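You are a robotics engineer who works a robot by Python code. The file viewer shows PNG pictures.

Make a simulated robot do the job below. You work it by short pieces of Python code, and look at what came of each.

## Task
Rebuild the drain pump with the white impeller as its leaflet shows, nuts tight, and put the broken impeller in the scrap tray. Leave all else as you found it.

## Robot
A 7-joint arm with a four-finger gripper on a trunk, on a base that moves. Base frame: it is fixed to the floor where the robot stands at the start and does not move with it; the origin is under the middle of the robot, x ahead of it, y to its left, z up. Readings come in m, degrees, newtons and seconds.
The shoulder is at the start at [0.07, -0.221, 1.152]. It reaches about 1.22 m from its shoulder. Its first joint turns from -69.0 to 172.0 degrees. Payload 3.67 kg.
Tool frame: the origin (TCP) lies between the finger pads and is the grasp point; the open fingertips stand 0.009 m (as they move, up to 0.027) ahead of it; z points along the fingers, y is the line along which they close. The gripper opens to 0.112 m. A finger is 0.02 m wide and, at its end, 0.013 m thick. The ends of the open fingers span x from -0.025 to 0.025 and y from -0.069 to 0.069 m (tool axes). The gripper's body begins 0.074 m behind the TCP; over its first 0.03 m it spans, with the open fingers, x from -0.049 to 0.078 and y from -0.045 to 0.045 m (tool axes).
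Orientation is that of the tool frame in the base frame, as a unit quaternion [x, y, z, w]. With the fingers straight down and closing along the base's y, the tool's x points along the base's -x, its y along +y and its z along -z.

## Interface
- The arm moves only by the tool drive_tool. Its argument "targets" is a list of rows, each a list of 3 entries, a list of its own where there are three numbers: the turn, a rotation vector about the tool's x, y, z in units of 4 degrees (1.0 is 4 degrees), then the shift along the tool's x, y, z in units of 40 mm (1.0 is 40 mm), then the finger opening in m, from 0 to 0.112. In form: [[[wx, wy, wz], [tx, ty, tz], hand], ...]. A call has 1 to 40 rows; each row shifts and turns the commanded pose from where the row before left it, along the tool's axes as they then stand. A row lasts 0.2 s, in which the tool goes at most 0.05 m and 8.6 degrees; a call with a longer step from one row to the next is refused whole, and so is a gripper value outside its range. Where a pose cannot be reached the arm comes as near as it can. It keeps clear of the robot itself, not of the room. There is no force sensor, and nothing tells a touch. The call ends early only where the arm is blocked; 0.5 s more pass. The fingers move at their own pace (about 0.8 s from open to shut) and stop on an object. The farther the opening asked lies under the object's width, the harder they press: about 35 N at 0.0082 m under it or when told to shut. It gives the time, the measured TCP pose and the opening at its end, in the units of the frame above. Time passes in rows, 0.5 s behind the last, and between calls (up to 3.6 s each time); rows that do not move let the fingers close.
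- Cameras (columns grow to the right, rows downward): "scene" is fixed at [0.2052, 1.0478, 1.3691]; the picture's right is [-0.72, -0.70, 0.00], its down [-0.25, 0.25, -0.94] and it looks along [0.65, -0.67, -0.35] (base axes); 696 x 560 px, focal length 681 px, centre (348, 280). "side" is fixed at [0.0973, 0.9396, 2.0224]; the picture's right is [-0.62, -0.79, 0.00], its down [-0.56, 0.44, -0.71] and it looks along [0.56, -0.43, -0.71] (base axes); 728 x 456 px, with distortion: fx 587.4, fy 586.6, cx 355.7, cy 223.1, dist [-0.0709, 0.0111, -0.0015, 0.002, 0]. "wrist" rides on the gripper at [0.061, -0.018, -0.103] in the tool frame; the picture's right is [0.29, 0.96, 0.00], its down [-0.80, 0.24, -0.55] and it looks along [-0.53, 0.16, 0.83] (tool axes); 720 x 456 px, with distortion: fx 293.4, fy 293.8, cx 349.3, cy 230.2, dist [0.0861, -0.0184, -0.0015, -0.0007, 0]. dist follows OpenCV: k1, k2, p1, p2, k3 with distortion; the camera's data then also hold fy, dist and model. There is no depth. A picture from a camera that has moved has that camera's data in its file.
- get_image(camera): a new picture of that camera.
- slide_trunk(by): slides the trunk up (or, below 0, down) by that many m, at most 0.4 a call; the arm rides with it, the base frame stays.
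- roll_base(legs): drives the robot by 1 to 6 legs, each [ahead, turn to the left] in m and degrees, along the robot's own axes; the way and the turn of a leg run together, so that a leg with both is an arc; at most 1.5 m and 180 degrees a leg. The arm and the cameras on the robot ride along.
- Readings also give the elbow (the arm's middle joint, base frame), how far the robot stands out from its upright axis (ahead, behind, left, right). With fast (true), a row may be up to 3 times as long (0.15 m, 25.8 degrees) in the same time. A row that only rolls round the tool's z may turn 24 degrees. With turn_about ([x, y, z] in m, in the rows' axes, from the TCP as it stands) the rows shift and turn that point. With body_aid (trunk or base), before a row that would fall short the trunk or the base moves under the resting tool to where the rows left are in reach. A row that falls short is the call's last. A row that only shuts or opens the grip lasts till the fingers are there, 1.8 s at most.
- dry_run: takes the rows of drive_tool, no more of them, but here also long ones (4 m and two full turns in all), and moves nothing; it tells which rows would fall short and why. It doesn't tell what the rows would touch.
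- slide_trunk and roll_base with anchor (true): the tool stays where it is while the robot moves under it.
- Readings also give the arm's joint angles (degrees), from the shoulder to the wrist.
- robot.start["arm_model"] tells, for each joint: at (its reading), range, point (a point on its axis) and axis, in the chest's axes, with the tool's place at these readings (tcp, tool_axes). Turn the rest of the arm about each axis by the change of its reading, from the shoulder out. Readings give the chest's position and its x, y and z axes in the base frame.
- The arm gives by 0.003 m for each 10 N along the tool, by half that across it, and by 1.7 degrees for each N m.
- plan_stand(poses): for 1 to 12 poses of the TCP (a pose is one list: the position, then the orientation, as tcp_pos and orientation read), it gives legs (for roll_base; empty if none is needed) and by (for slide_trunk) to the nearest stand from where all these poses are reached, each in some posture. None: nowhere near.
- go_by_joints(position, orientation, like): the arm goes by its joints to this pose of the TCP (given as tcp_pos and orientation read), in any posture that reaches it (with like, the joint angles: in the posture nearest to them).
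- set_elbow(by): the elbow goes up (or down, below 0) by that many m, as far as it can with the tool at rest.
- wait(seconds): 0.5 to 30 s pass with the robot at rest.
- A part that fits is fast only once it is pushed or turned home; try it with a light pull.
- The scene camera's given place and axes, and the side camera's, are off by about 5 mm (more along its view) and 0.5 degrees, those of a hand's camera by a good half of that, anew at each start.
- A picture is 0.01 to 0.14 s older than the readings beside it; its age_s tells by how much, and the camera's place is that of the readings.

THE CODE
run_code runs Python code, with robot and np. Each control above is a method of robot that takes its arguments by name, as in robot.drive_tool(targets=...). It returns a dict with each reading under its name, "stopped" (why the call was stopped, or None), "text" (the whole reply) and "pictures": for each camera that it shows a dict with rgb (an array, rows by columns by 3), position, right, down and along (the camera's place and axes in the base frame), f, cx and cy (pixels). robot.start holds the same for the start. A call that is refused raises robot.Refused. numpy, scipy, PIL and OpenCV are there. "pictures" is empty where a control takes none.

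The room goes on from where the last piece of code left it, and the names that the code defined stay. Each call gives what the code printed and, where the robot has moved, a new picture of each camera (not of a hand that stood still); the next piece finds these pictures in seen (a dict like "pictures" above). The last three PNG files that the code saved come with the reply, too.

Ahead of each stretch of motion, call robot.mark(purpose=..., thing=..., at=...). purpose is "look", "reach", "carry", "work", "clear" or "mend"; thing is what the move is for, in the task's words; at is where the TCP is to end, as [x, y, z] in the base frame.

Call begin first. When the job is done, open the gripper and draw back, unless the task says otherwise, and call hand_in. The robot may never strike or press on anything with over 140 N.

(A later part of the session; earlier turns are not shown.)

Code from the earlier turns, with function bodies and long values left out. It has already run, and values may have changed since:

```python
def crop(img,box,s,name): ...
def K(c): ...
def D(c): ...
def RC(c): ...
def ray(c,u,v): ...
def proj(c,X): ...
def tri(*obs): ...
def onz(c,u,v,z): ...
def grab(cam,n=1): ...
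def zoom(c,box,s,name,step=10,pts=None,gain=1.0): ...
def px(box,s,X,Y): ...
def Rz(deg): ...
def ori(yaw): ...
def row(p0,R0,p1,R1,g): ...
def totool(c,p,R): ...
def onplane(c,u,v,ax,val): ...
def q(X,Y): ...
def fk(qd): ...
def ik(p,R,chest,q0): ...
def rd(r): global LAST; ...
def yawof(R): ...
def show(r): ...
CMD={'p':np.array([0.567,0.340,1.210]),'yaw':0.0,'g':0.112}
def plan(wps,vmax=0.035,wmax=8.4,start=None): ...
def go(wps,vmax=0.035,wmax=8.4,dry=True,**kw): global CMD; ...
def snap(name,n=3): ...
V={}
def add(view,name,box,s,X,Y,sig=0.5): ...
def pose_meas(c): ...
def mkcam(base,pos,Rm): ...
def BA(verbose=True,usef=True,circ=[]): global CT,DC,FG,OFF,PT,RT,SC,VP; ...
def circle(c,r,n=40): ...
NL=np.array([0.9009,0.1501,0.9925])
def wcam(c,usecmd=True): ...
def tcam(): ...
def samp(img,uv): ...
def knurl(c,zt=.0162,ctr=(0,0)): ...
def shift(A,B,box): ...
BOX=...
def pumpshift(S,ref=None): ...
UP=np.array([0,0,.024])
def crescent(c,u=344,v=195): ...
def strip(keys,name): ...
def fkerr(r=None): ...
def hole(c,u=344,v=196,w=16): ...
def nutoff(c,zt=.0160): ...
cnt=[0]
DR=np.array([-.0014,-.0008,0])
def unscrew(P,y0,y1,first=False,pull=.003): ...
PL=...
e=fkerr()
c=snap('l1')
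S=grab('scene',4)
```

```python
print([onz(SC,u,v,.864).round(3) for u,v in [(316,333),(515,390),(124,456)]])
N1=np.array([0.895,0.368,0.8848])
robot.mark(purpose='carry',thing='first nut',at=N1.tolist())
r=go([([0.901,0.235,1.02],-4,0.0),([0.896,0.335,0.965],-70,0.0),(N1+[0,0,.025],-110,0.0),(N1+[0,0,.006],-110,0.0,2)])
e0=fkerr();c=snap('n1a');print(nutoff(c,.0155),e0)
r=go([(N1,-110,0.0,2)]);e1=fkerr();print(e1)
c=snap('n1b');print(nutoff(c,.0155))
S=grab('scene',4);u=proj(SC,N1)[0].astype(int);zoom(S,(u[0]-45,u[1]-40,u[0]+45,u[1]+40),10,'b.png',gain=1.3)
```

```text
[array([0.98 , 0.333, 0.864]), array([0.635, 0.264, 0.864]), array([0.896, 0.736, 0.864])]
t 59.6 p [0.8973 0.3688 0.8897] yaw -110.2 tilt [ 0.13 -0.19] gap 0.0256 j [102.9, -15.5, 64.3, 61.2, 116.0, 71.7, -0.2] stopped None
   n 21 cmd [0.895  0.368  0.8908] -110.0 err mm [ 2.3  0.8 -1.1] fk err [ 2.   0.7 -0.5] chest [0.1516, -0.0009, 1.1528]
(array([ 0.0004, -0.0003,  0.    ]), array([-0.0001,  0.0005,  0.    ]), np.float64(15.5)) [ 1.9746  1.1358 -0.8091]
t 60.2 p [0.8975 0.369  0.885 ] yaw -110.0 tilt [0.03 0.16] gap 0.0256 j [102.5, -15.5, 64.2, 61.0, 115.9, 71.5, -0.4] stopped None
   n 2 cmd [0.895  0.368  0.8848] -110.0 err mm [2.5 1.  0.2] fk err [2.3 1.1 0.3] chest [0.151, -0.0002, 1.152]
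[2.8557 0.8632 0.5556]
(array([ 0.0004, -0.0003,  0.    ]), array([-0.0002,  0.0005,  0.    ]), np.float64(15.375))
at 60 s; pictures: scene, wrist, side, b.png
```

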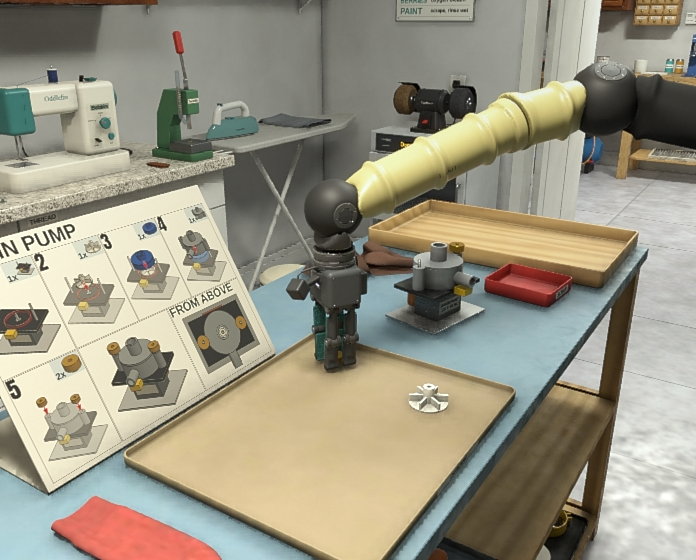

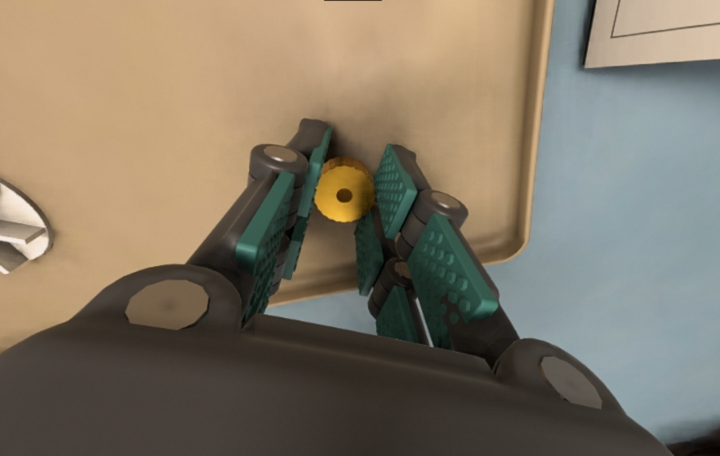

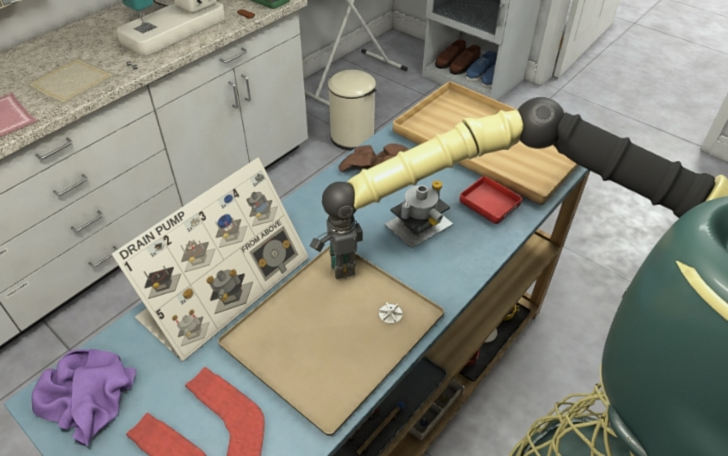

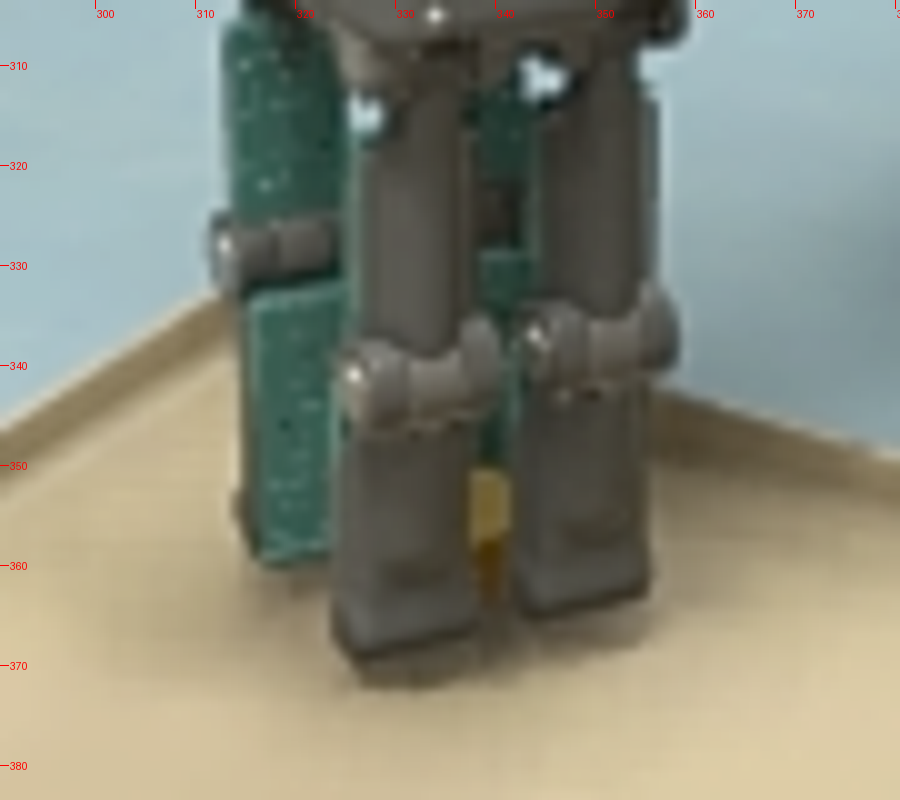

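```python
nr=onz(SC,456.6,243.5,.9736);print(nr)
il=onz(wcam(V['l1'],False),*px((220,0),4,250,263),.9850);print('inlet',il,2*il-[.9060,.1524,0])
OFF=np.array([2.3,0.3,-1.5])
NR=np.array([nr[0]-.0023,nr[1]-.0003,0.9925])
robot.mark(purpose='clear',thing='first nut',at=(N1+[0,0,.04]).tolist())
r=go([(N1+[0,0,.0005],-110,0.038),(N1+[0,0,.04],-118,0.038,2)])
robot.mark(purpose='reach',thing='second nut',at=NR.tolist())
r=go([([0.897,0.28,1.02],-175,0.038),([0.90,0.12,1.045],-255,0.038),(NR+[0,0,.033],-290,0.038)])
c=snap('b1')
zoom(c,(240,100,460,330),4,'a.png')
S=grab('scene',4);zoom(S,(300,190,500,380),5,'b.png',gain=1.3)
```

```text
[0.9032 0.0447 0.9736]
inlet [0.906 0.099 0.985] [0.9059 0.0456 1.97  ]
t 61.5 p [0.8979 0.3685 0.9236] yaw -118.2 tilt [0.1  0.06] gap 0.0374 j [105.3, -15.0, 65.2, 61.6, 117.7, 73.0, 7.2] stopped None
   n 3 cmd [0.895  0.368  0.9248] -118.0 err mm [ 2.9  0.5 -1.2] fk err [ 2.7  0.4 -1.7] chest [0.1514, 0.0002, 1.1518]
t 66.4 p [0.9019 0.0448 1.0248] yaw 69.6 tilt [-0.22  0.12] gap 0.0374 j [136.4, 2.5, 34.1, 93.7, 149.1, 53.3, 154.8] stopped None
   n 22 cmd [0.9009 0.0444 1.0255] -290.0 err mm [ 1.   0.4 -0.7] fk err [ 1.3  1.1 -2. ] chest [0.1515, -0.0003, 1.1515]
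at 66 s; pictures: scene, wrist, side, a.png, b.png
```

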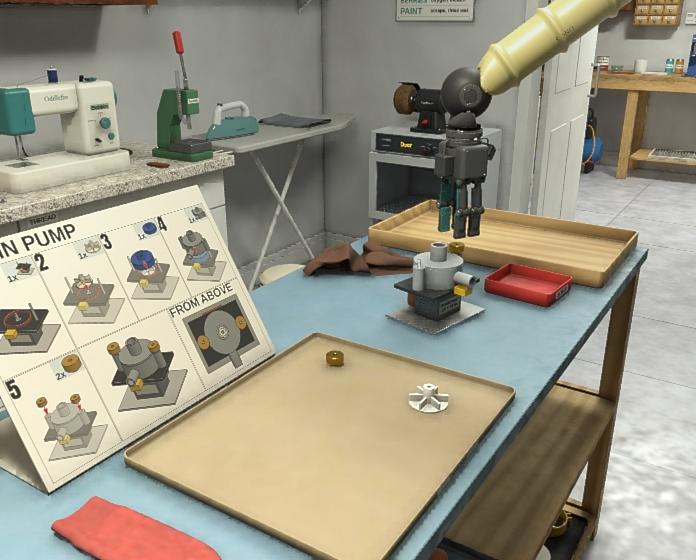

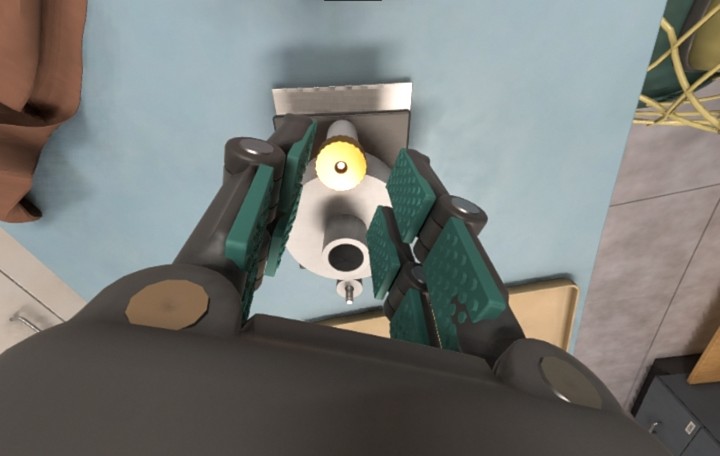

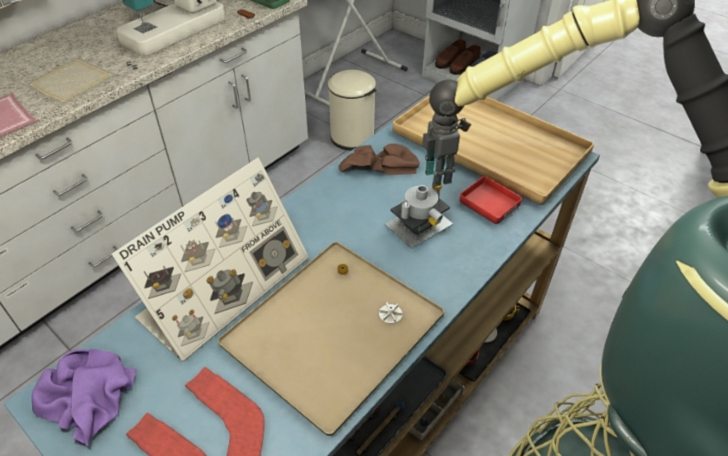

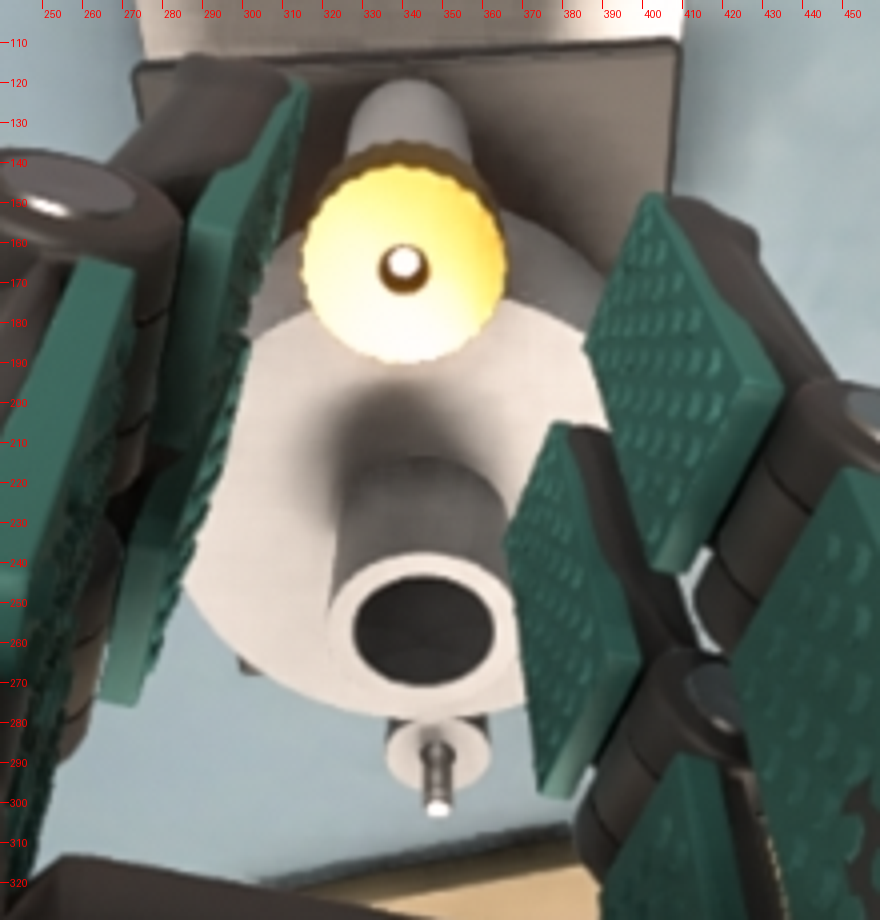

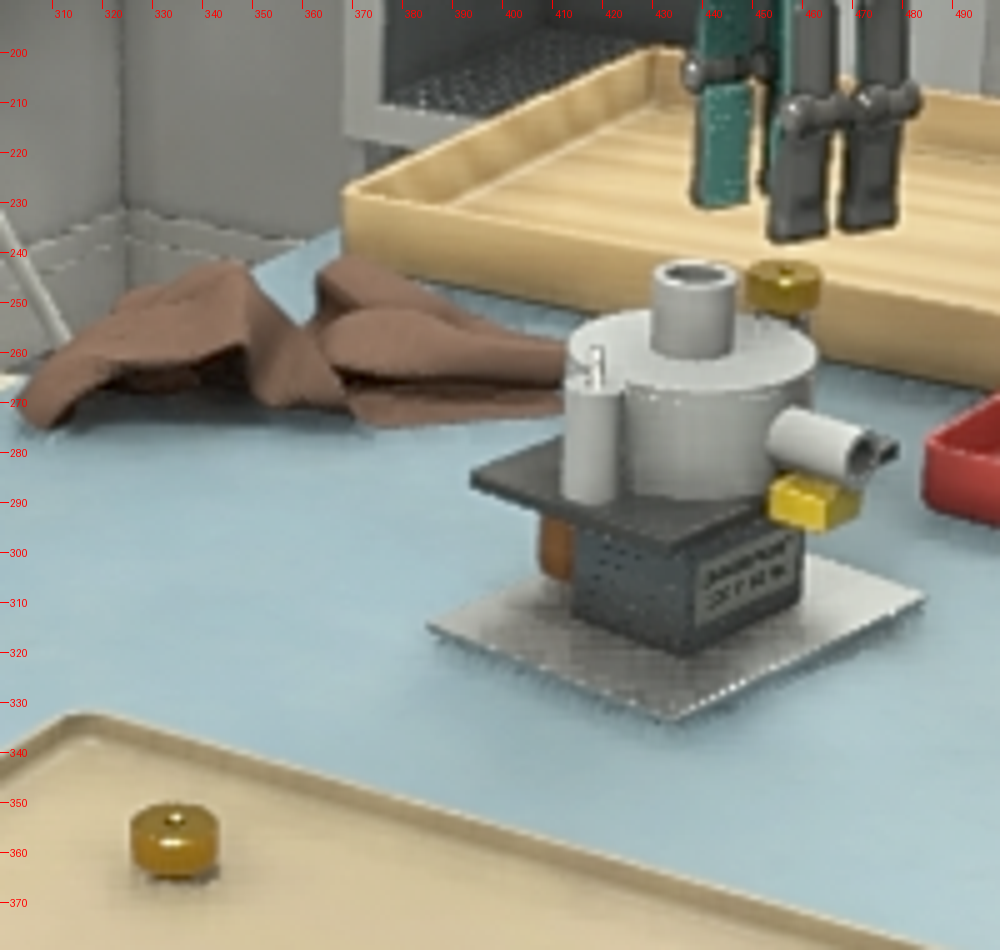

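```python
t=onplane(tcam(),340.5,166.5,2,.049);print(t);t[2]=0
NR=NR+ori(CMD['yaw']).apply(t);print(NR)
robot.mark(purpose='reach',thing='second nut',at=NR.tolist())
r=go([(NR+[0,0,.018],-297,0.038,1),(NR,-297,0.038,2)])
robot.mark(purpose='work',thing='second nut',at=NR.tolist())
S1=grab('scene',4)
PR,e=unscrew(NR,-297,49,first=True,pull=0.0)
S=grab('scene',3);pumpshift(S,S1);zoom(S,(380,200,500,345),7,'b.png',gain=1.3)
strip(['g%d'%cnt[0],'e%d'%cnt[0]],'a.png')
```

```text
[-0.     -0.0023  0.049 ]
[0.9031 0.0436 0.9925]
t 67.4 p [0.904  0.0443 0.9905] yaw 62.8 tilt [-0.32  0.08] gap 0.0374 j [135.0, 0.9, 31.8, 94.1, 150.3, 50.1, 160.6] stopped None
   n 3 cmd [0.9031 0.0436 0.9925] -297.0 err mm [ 0.9  0.7 -2. ] fk err [ 0.6 -0.3 -1.7] chest [0.1515, -0.0, 1.1515]
   nut off [-0.8 -0.4  0. ] 15.125
t 71.8 p [0.9053 0.0451 0.9927] yaw 49.2 tilt [0.06 0.15] gap 0.0253 j [105.3, 22.5, 76.6, 94.1, 103.6, 81.7, -160.2] stopped None
   n 19 cmd [0.9024 0.0433 0.9934] 49.0 err mm [ 2.9  1.8 -0.7] fk err [ 2.9 -0.  -1.3] chest [0.1521, -0.0012, 1.1515]
   fkerr [ 2.4  0.8 -0.1] nut off [ 0.1 -0.6  0. ] knurl (np.float64(0.048), np.float64(-6.2))
c1 [ 0.067  -0.0201] 0.996 | c2 [-0.0307  0.0913] 0.976 | c3 [-0.062  -0.3089] 0.994 | yel [ 0.3744 -0.1242] 0.99 | ref [0.0093 0.0153] 0.999 |
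at 72 s; pictures: scene, wrist, side, b.png, a.png
```

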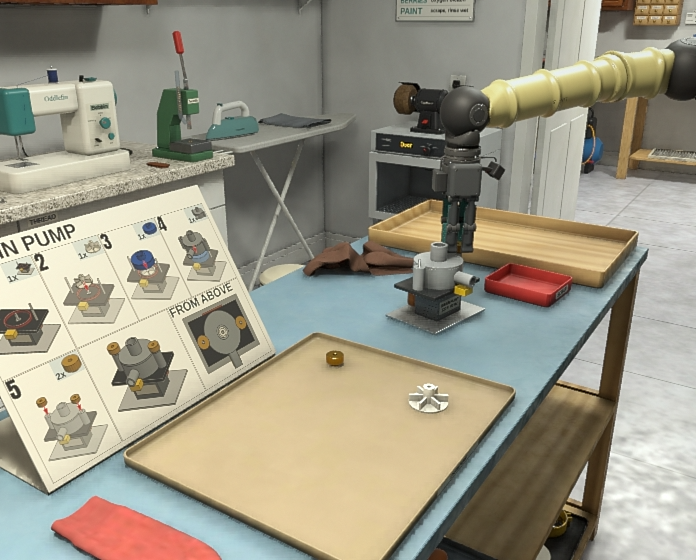

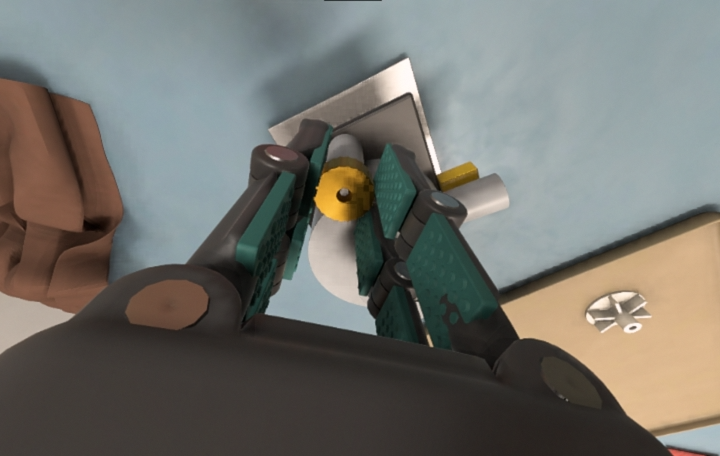

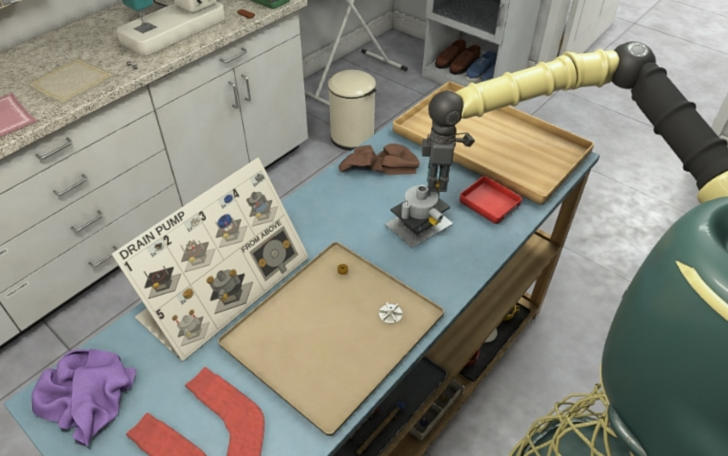

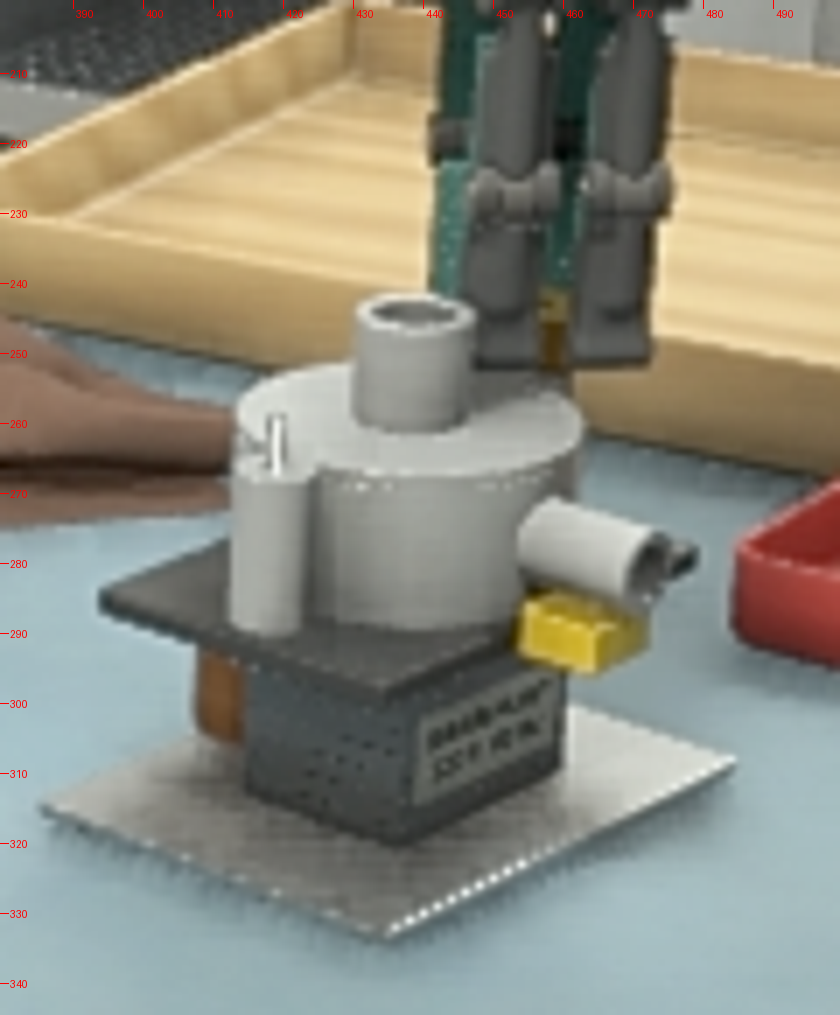

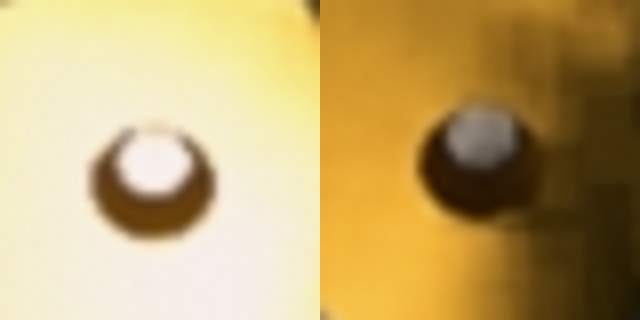

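```python
lastpull=[0.0]
def unscrew(P,y0,y1,first=False,pull=.003):
    if not first:
        go([(CMD['p']-[0,0,lastpull[0]*.8],y1,0.036),(P+UP,y1-8,0.036,2),(P+UP,y0+8,0.036),(P,y0,0.036,2)])
    cnt[0]+=1
    c=snap('g%d'%cnt[0],2);t,d,w=nutoff(c,.0155);print('   nut off',(t*1000).round(1),w)
    assert np.linalg.norm(t)<.004 and 13<w<17.5
    w=[]
    if np.linalg.norm(t)>.0009: P=P+d;w=[(P,y0,CMD['g'])]
    ym=y0+94
    w+=[(P,y0,0.0),(P,ym,0.0),(P+DR*.7+[0,0,.0005],ym+8,0.0),(P+DR*.7+[0,0,.0005],y1-8,0.0),(P+DR+[0,0,.0009+pull],y1,0.0)]
    r=go(w);c=snap('e%d'%cnt[0],2);c['loaded']=True;lastpull[0]=pull
    e=fkerr();print('   fkerr',e.round(1))
    return P+[0,0,.0009],e
k0=cnt[0]
for pull in(0,0,.003):
    PR,e=unscrew(PR,-297,49,pull=pull);S=grab('scene',3);pumpshift(S,S1)
zoom(S,(380,200,500,345),7,'b.png',gain=1.3)
strip(['e%d'%k for k in range(k0,cnt[0]+1)],'a.png')
```

```text
t 76.6 p [0.9052 0.0456 0.9921] yaw 62.8 tilt [-0.1  -0.06] gap 0.0362 j [135.8, -0.7, 30.2, 93.8, 153.2, 49.1, 158.5] stopped None
   n 20 cmd [0.9038 0.0441 0.9934] -297.0 err mm [ 1.4  1.5 -1.3] fk err [1.9 1.7 0.1] chest [0.1514, -0.0003, 1.1533]
   nut off [ 1.9 -1.2  0. ] 15.375
t 80.9 p [0.9035 0.0411 0.9933] yaw 48.8 tilt [0.01 0.26] gap 0.0252 j [105.8, 22.6, 76.0, 94.2, 104.2, 81.3, -160.0] stopped None
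   n 19 cmd [0.9026 0.0411 0.9943] 49.0 err mm [ 0.9  0.  -1. ] fk err [ 1.6  0.7 -1.3] chest [0.1515, -0.0009, 1.1515]
   fkerr [ 1.7  1.3 -0.3]
c1 [ 0.9414 -0.2795] 0.991 | c2 [ 0.4539 -0.2262] 0.982 | c3 [ 0.5084 -0.4547] 0.995 | yel [ 0.5955 -0.3181] 0.989 | ref [0.032 0.046] 0.998 | 
t 85.6 p [0.9064 0.0417 0.9941] yaw 62.7 tilt [-0.02  0.26] gap 0.0359 j [136.4, -1.3, 29.1, 94.1, 154.9, 48.5, 157.3] stopped None
   n 20 cmd [0.904  0.0419 0.9943] -297.0 err mm [ 2.4 -0.2 -0.2] fk err [ 1.1  1.2 -0.9] chest [0.1514, -0.0, 1.153]
   nut off [0.8 0.9 0. ] 15.375
t 89.9 p [0.903  0.0422 0.993 ] yaw 48.9 tilt [0.16 0.2 ] gap 0.0251 j [106.2, 22.7, 75.6, 94.5, 104.3, 80.9, -160.1] stopped None
   n 19 cmd [0.9014 0.0408 0.9952] 49.0 err mm [ 1.6  1.4 -2.2] fk err [ 2.4  1.  -0.5] chest [0.1519, -0.0002, 1.1526]
   fkerr [ 2.1  0.7 -0.4]
c1 [ 1.5093 -0.1954] 0.993 | c2 [ 1.0818 -0.5551] 0.915 | c3 [ 1.2057 -0.3766] 0.993 | yel [ 0.9403 -0.2626] 0.99 | ref [0.0867 0.0393] 0.998 | 
t 94.6 p [0.9043 0.0431 0.9952] yaw 62.9 tilt [-0.06  0.1 ] gap 0.0355 j [136.3, -1.0, 29.5, 94.0, 154.3, 49.0, 157.5] stopped None
   n 20 cmd [0.9028 0.0416 0.9952] -297.0 err mm [ 1.5  1.5 -0. ] fk err [ 2.1  1.7 -0.4] chest [0.1514, 0.0003, 1.1528]
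   nut off [ 2.2 -0.   0. ] 15.5
t 98.9 p [0.9032 0.0404 0.9949] yaw 48.8 tilt [-0.14  0.31] gap 0.0249 j [105.9, 23.0, 76.1, 94.7, 104.2, 81.4, -159.8] stopped None
   n 19 cmd [0.9005 0.0388 0.9991] 49.0 err mm [ 2.7  1.6 -4.2] fk err [ 1.5  0.7 -3.9] chest [0.1516, -0.0005, 1.1526]
   fkerr [ 1.5  0.8 -3.6]
c1 [ 2.0242 -0.3083] 0.991 | c2 [ 0.7755 -0.4362] 0.92 | c3 [ 1.6492 -0.3911] 0.99 | yel [ 1.4915 -0.3033] 0.986 | ref [0.1109 0.0139] 0.997 |
at 99 s; pictures: scene, wrist, side, b.png, a.png
```

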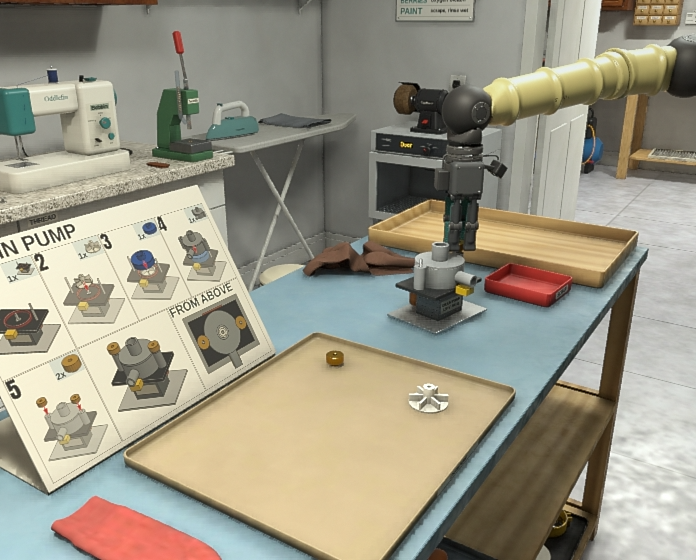

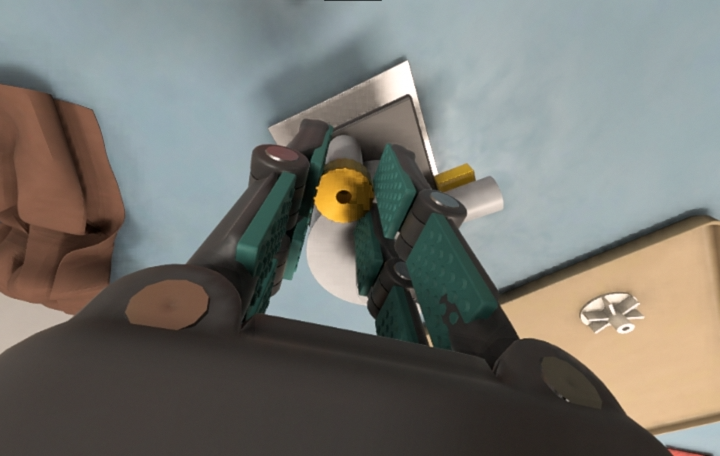

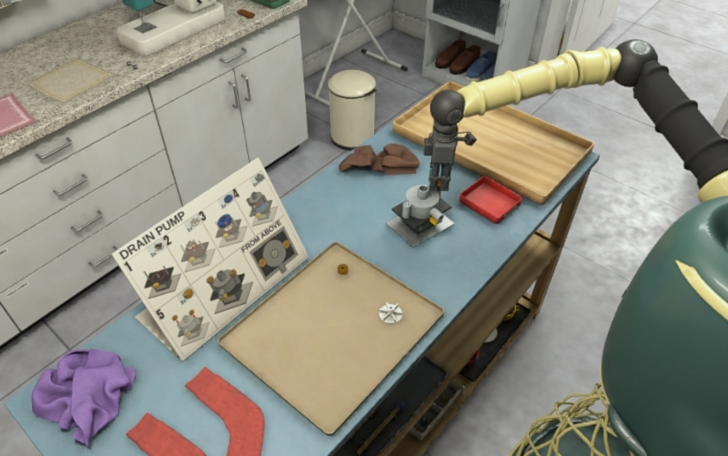

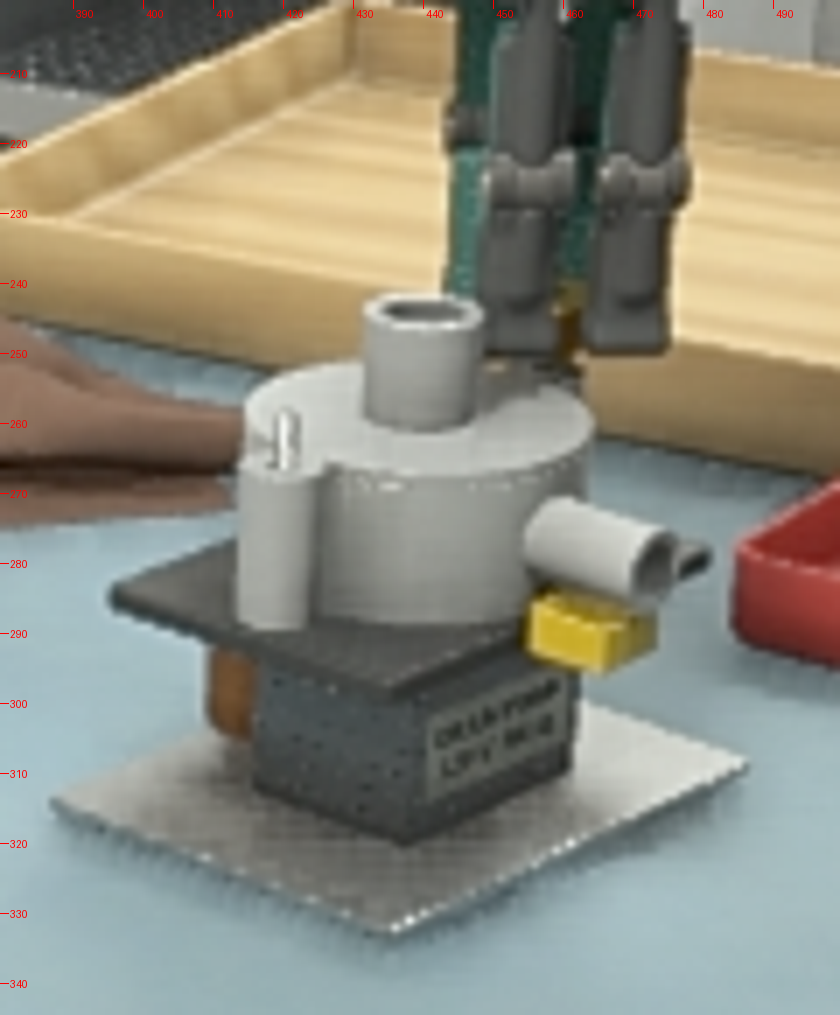

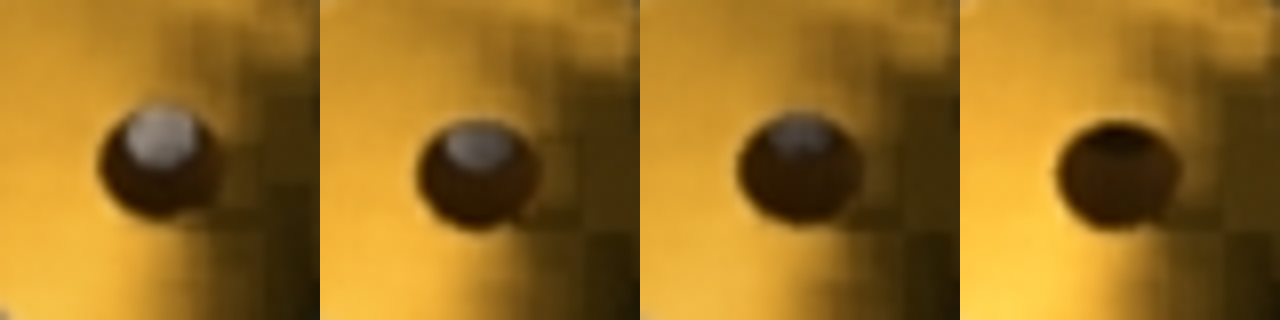

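```python
P=PR+[-.0003,-.0012,0];y0=-297
go([(CMD['p']-[0,0,.0024],49,0.036),(P+UP,41,0.036,2),(P+UP,y0+8,0.036),(P,y0,0.036,2)])
c=snap('g9x',2);t,d,w=nutoff(c,.0155);print(t*1000,w);e00=fkerr();print(e00)
assert np.linalg.norm(t)<.004
w=[]
if np.linalg.norm(t)>.0009: P=P+d;w=[(P,y0,CMD['g'])]
Q=P+[0,0,.004]
w+=[(P,y0,0.0),(Q,y0+8,0.0)]
for y in(-203,-110,-20,49):
    go(w+[(Q,y,0.0)]);w=[];e=fkerr();print(y,e.round(1))
    if e[2]>e00[2]-1.3: break
c=snap('e9x');S=grab('scene',3);pumpshift(S,S1);zoom(S,(380,200,500,345),7,'b.png',gain=1.3)
```

```text
t 103.5 p [0.902  0.04   0.9935] yaw 62.3 tilt [-0.1  -0.06] gap 0.0359 j [137.0, -1.5, 28.6, 94.5, 155.6, 48.5, 157.1] stopped None
   n 20 cmd [0.9016 0.0384 0.9961] -297.0 err mm [ 0.4  1.6 -2.6] fk err [ 1.9 -0.6 -1.1] chest [0.1521, -0.0022, 1.1522]
[-1.1639 -0.6483  0.    ] 15.0
[ 1.3687  1.1712 -0.7336]
t 105.5 p [0.9041 0.0389 0.998 ] yaw 156.8 tilt [ 0.22 -0.05] gap 0.0257 j [127.5, 11.3, 45.7, 94.4, 130.4, 59.0, 79.8] stopped None
   n 7 cmd [0.9027 0.0391 1.0001] -203.0 err mm [ 1.4 -0.2 -2.1] fk err [ 2.2 -1.1 -1.6] chest [0.152, -0.0022, 1.1527]
-203 [ 1.8  0.7 -1.7]
c1 [ 2.3809 -0.688 ] 0.989 | c2 [ 2.7559 -1.4372] 0.944 | c3 [ 1.6361 -0.8918] 0.99 | yel [ 2.1577 -0.7899] 0.983 | ref [0.0989 0.0056] 0.995 |
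at 105 s; pictures: scene, wrist, side, b.png
```

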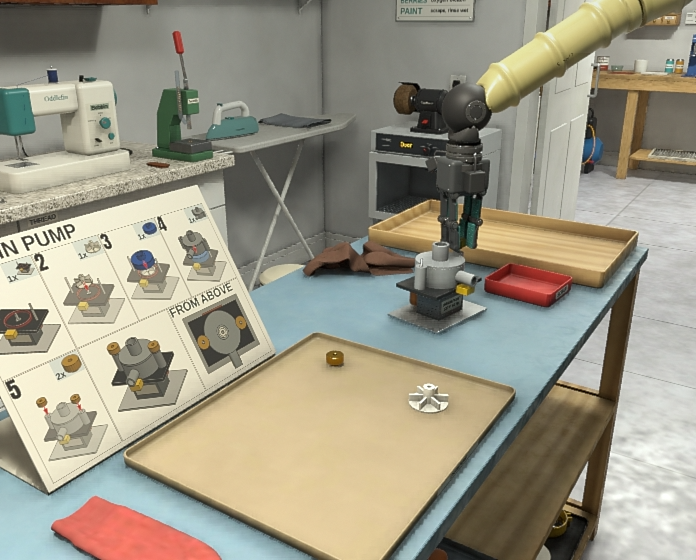

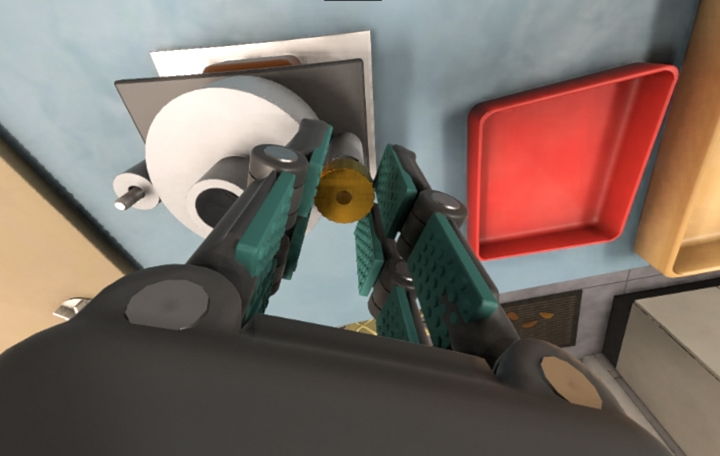

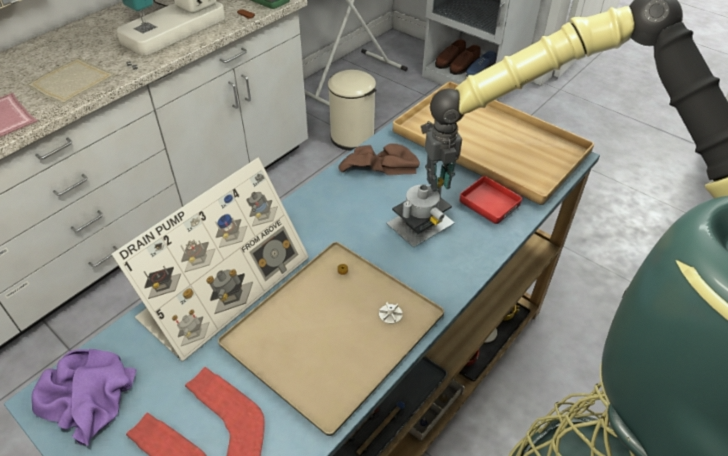

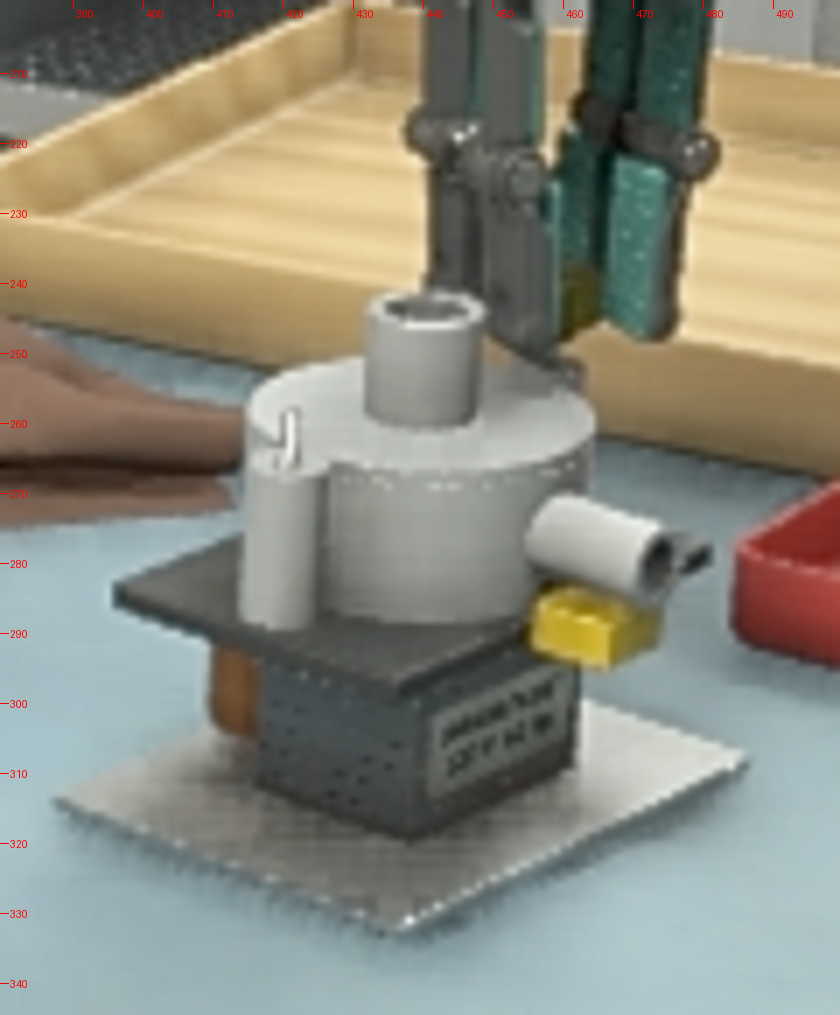

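```python
N2=np.array([0.832,0.356,0.8853])
robot.mark(purpose='carry',thing='second nut',at=N2.tolist())
Sp=S
r=go([(CMD['p']+[0,0,.005],-203,0.0,1)]);e=fkerr();print(e)
S=grab('scene',3);pumpshift(S,Sp)
ok=e[2]>-3.2 and abs(shift(Sp,S,BOX['c3'])[0][1])<.5
print(ok)
if ok:
    r=go([(CMD['p']+[0,0,.022],-198,0.0,2)])
c=snap('l2');print(nutoff(c,.0155))
S=grab('scene',4);zoom(S,(380,190,500,345),7,'b.png',gain=1.3);pumpshift(S)
```

```text
t 106.3 p [0.905  0.0412 1.0033] yaw 156.7 tilt [0.25 0.07] gap 0.0257 j [127.9, 11.4, 45.9, 94.4, 130.8, 59.5, 79.8] stopped None
   n 1 cmd [0.9027 0.0391 1.0051] -203.0 err mm [ 2.3  2.1 -1.8] fk err [ 1.1 -0.5 -0.5] chest [0.1521, -0.0019, 1.1526]
[ 0.6235  0.8601 -0.5052]
c1 [-0.0055 -0.0074] 1.0 | c2 [-0.0287  0.0163] 1.0 | c3 [ 0.0283 -0.0104] 1.0 | yel [-0.0078  0.0073] 1.0 | ref [-0.015  0.014] 1.0 | 
True
t 107.2 p [0.9045 0.0409 1.0262] yaw 161.7 tilt [0.24 0.08] gap 0.0257 j [128.4, 12.3, 47.7, 93.8, 130.7, 61.9, 74.7] stopped None
   n 2 cmd [0.9027 0.0391 1.0271] -198.0 err mm [ 1.8  1.8 -0.9] fk err [ 2.   0.3 -0.2] chest [0.152, -0.0019, 1.1526]
(array([-0.0007, -0.0001,  0.    ]), array([-0.0007,  0.0003,  0.    ]), np.float64(15.0))
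c1 [-0.3388 -1.0462] 0.99 | c2 [-0.6836 -1.0038] 0.954 | c3 [-0.1999 -0.3824] 0.992 | yel [-0.5117 -0.4063] 0.974 | ref [-0.0902 -0.0764] 0.966 |
at 107 s; pictures: scene, wrist, side, b.png
```

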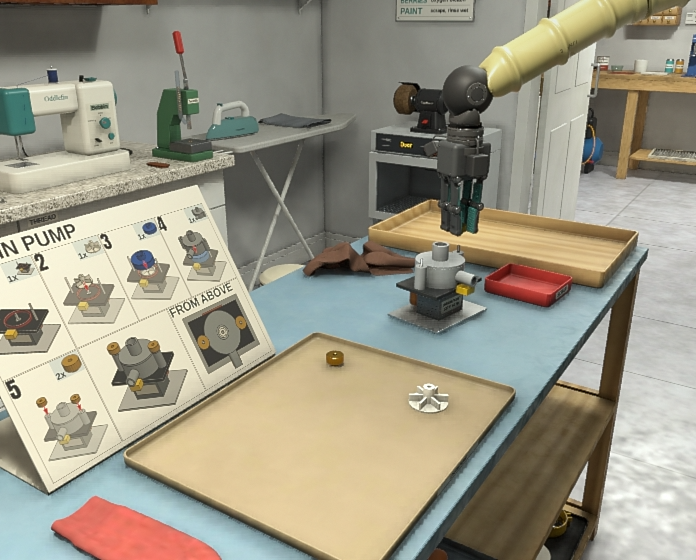

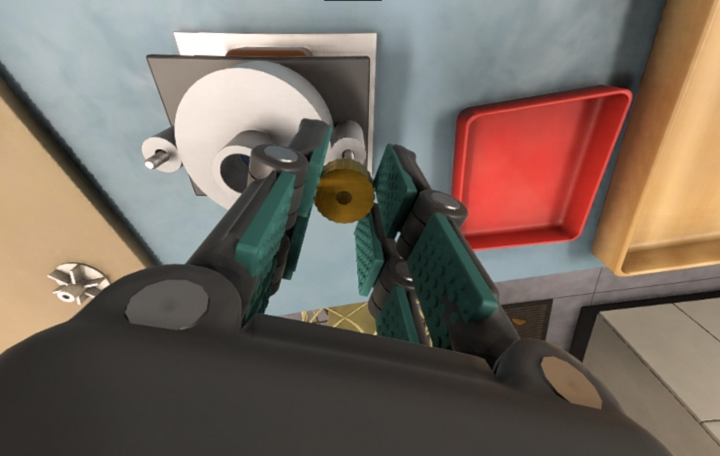

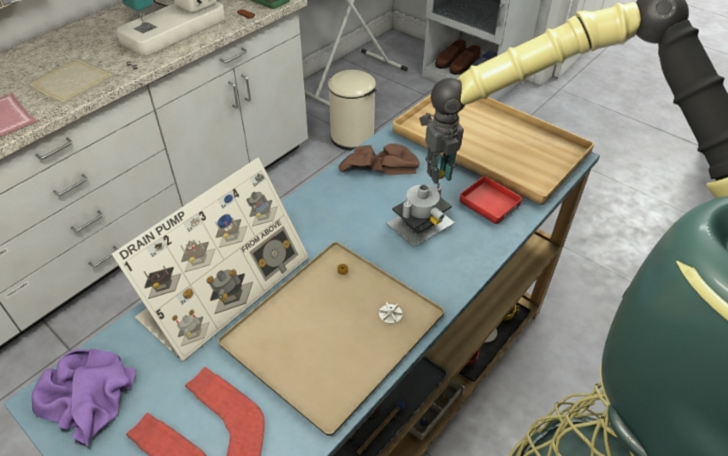

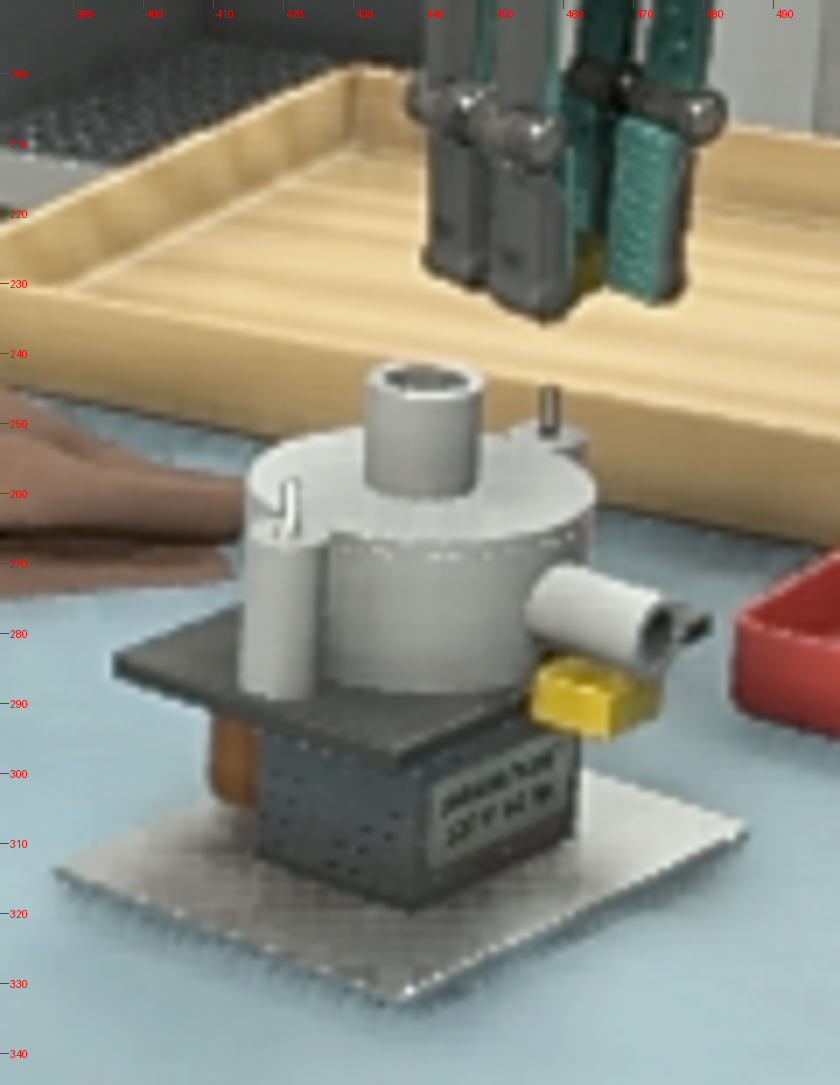

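```python
robot.mark(purpose='carry',thing='second nut',at=N2.tolist())
r=go([([0.885,0.12,1.04],-185,0.0),([0.86,0.23,1.02],-170,0.0),([0.836,0.33,0.96],-155,0.0),(N2+[0,0,.025],-150,0.0),(N2+[0,0,.006],-150,0.0,2)])
e0=fkerr();c=snap('n2a');print(e0)
r=go([(N2,-150,0.0,2)]);e1=fkerr();print(e1)
c=snap('n2b');print(nutoff(c,.0155))
zoom(V['l2'],(120,20,400,240),4,'a.png')
```

```text
t 110.8 p [0.8336 0.3555 0.8892] yaw -150.5 tilt [-0.05 -0.25] gap 0.0257 j [111.1, -15.1, 58.0, 73.9, 123.7, 63.1, 45.1] stopped None
   n 15 cmd [0.832  0.356  0.8913] -150.0 err mm [ 1.6 -0.5 -2.1] fk err [ 1.8 -1.1 -0.8] chest [0.1519, -0.0018, 1.1526]
[ 1.4654  0.2071 -1.0068]
t 111.6 p [0.8344 0.3576 0.8839] yaw -150.5 tilt [-0.05 -0.25] gap 0.0257 j [110.8, -15.3, 57.7, 73.7, 123.5, 62.8, 45.1] stopped None
   n 2 cmd [0.832  0.356  0.8853] -150.0 err mm [ 2.4  1.6 -1.4] fk err [ 2.6 -0.6  0.3] chest [0.1518, -0.0017, 1.1526]
[2.3975 0.7204 0.0554]
Traceback (most recent call last):
  File "code34", line 6, in <module>
    c=snap('n2b');print(nutoff(c,.0155))
                        ~~~~~~^^^^^^^^^
  File "code25", line 3, in nutoff
    h,w=hole(c);t=onplane(tcam(),*h,2,zt);t[2]=0
        ~~~~^^^
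  File "code24", line 8, in hole
    best=max([i for i in range(1,n) if st[i,0]>0 and st[i,1]>0 and st[i,0]+st[i,2]<m.shape[1] and st[i,1]+st[i,3]<m.shape[0]],key=lambda i:st[i,4])
ValueError: max() iterable argument is empty
at 112 s; pictures: scene, wrist, side
```

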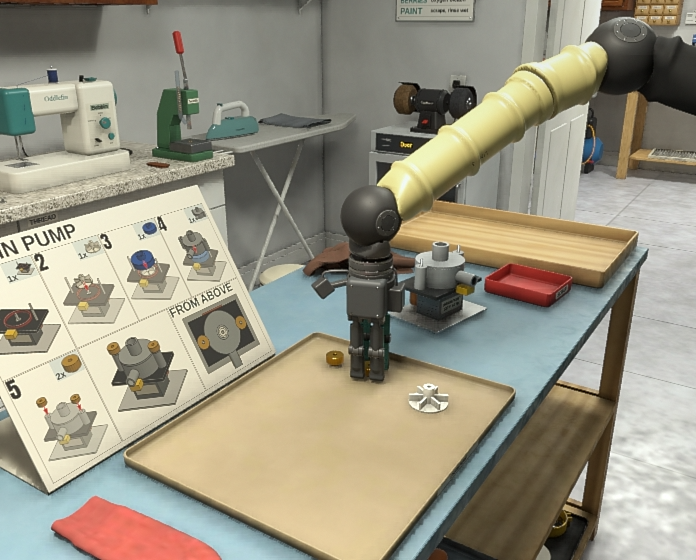

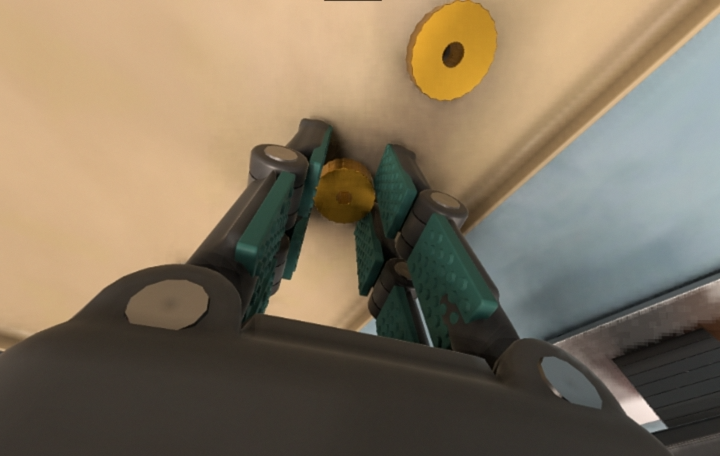

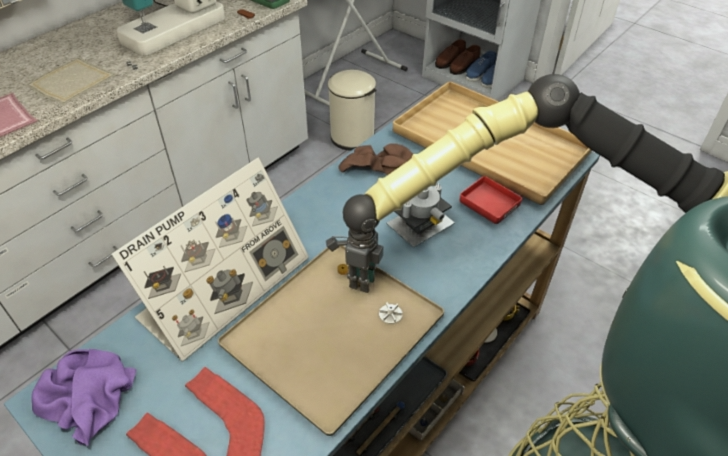

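```python
OFF=np.array([1.9,0.7,-1.3])
robot.mark(purpose='clear',thing='second nut',at=(N2+[0,0,.04]).tolist())
r=go([(N2+[0,0,.0005],-150,0.038),(N2+[0,0,.045],-148,0.044,2)])
H=np.array([0.9025,0.0935,0.9915])
robot.mark(purpose='reach',thing='pump housing',at=H.tolist())
r=go([([0.85,0.28,1.01],-135,0.046),([0.89,0.14,1.05],-112,0.046),(H+[0,0,.04],-105,0.046,3)])
c=snap('h1')
zoom(c,(240,0,460,300),4,'a.png')
S=grab('scene',4);zoom(S,(380,190,500,345),7,'b.png',gain=1.3)
```

```text
t 113.1 p [0.8362 0.3569 0.9304] yaw -148.2 tilt [ 0.03 -0.11] gap 0.0435 j [113.1, -14.2, 60.4, 73.8, 124.3, 65.9, 42.5] stopped None
   n 3 cmd [0.832  0.356  0.9303] -148.0 err mm [4.2 0.9 0.1] fk err [3.3 0.1 0.5] chest [0.152, -0.0017, 1.1525]
t 115.9 p [0.9048 0.0962 1.0291] yaw -105.6 tilt [-0.12  0.34] gap 0.0464 j [116.8, 14.3, 64.9, 90.0, 117.3, 73.6, -8.5] stopped None
   n 12 cmd [0.9025 0.0935 1.0315] -105.0 err mm [ 2.3  2.7 -2.4] fk err [ 2.2  0.4 -0.9] chest [0.1519, -0.002, 1.1524]
at 116 s; pictures: scene, wrist, side, a.png, b.png
```

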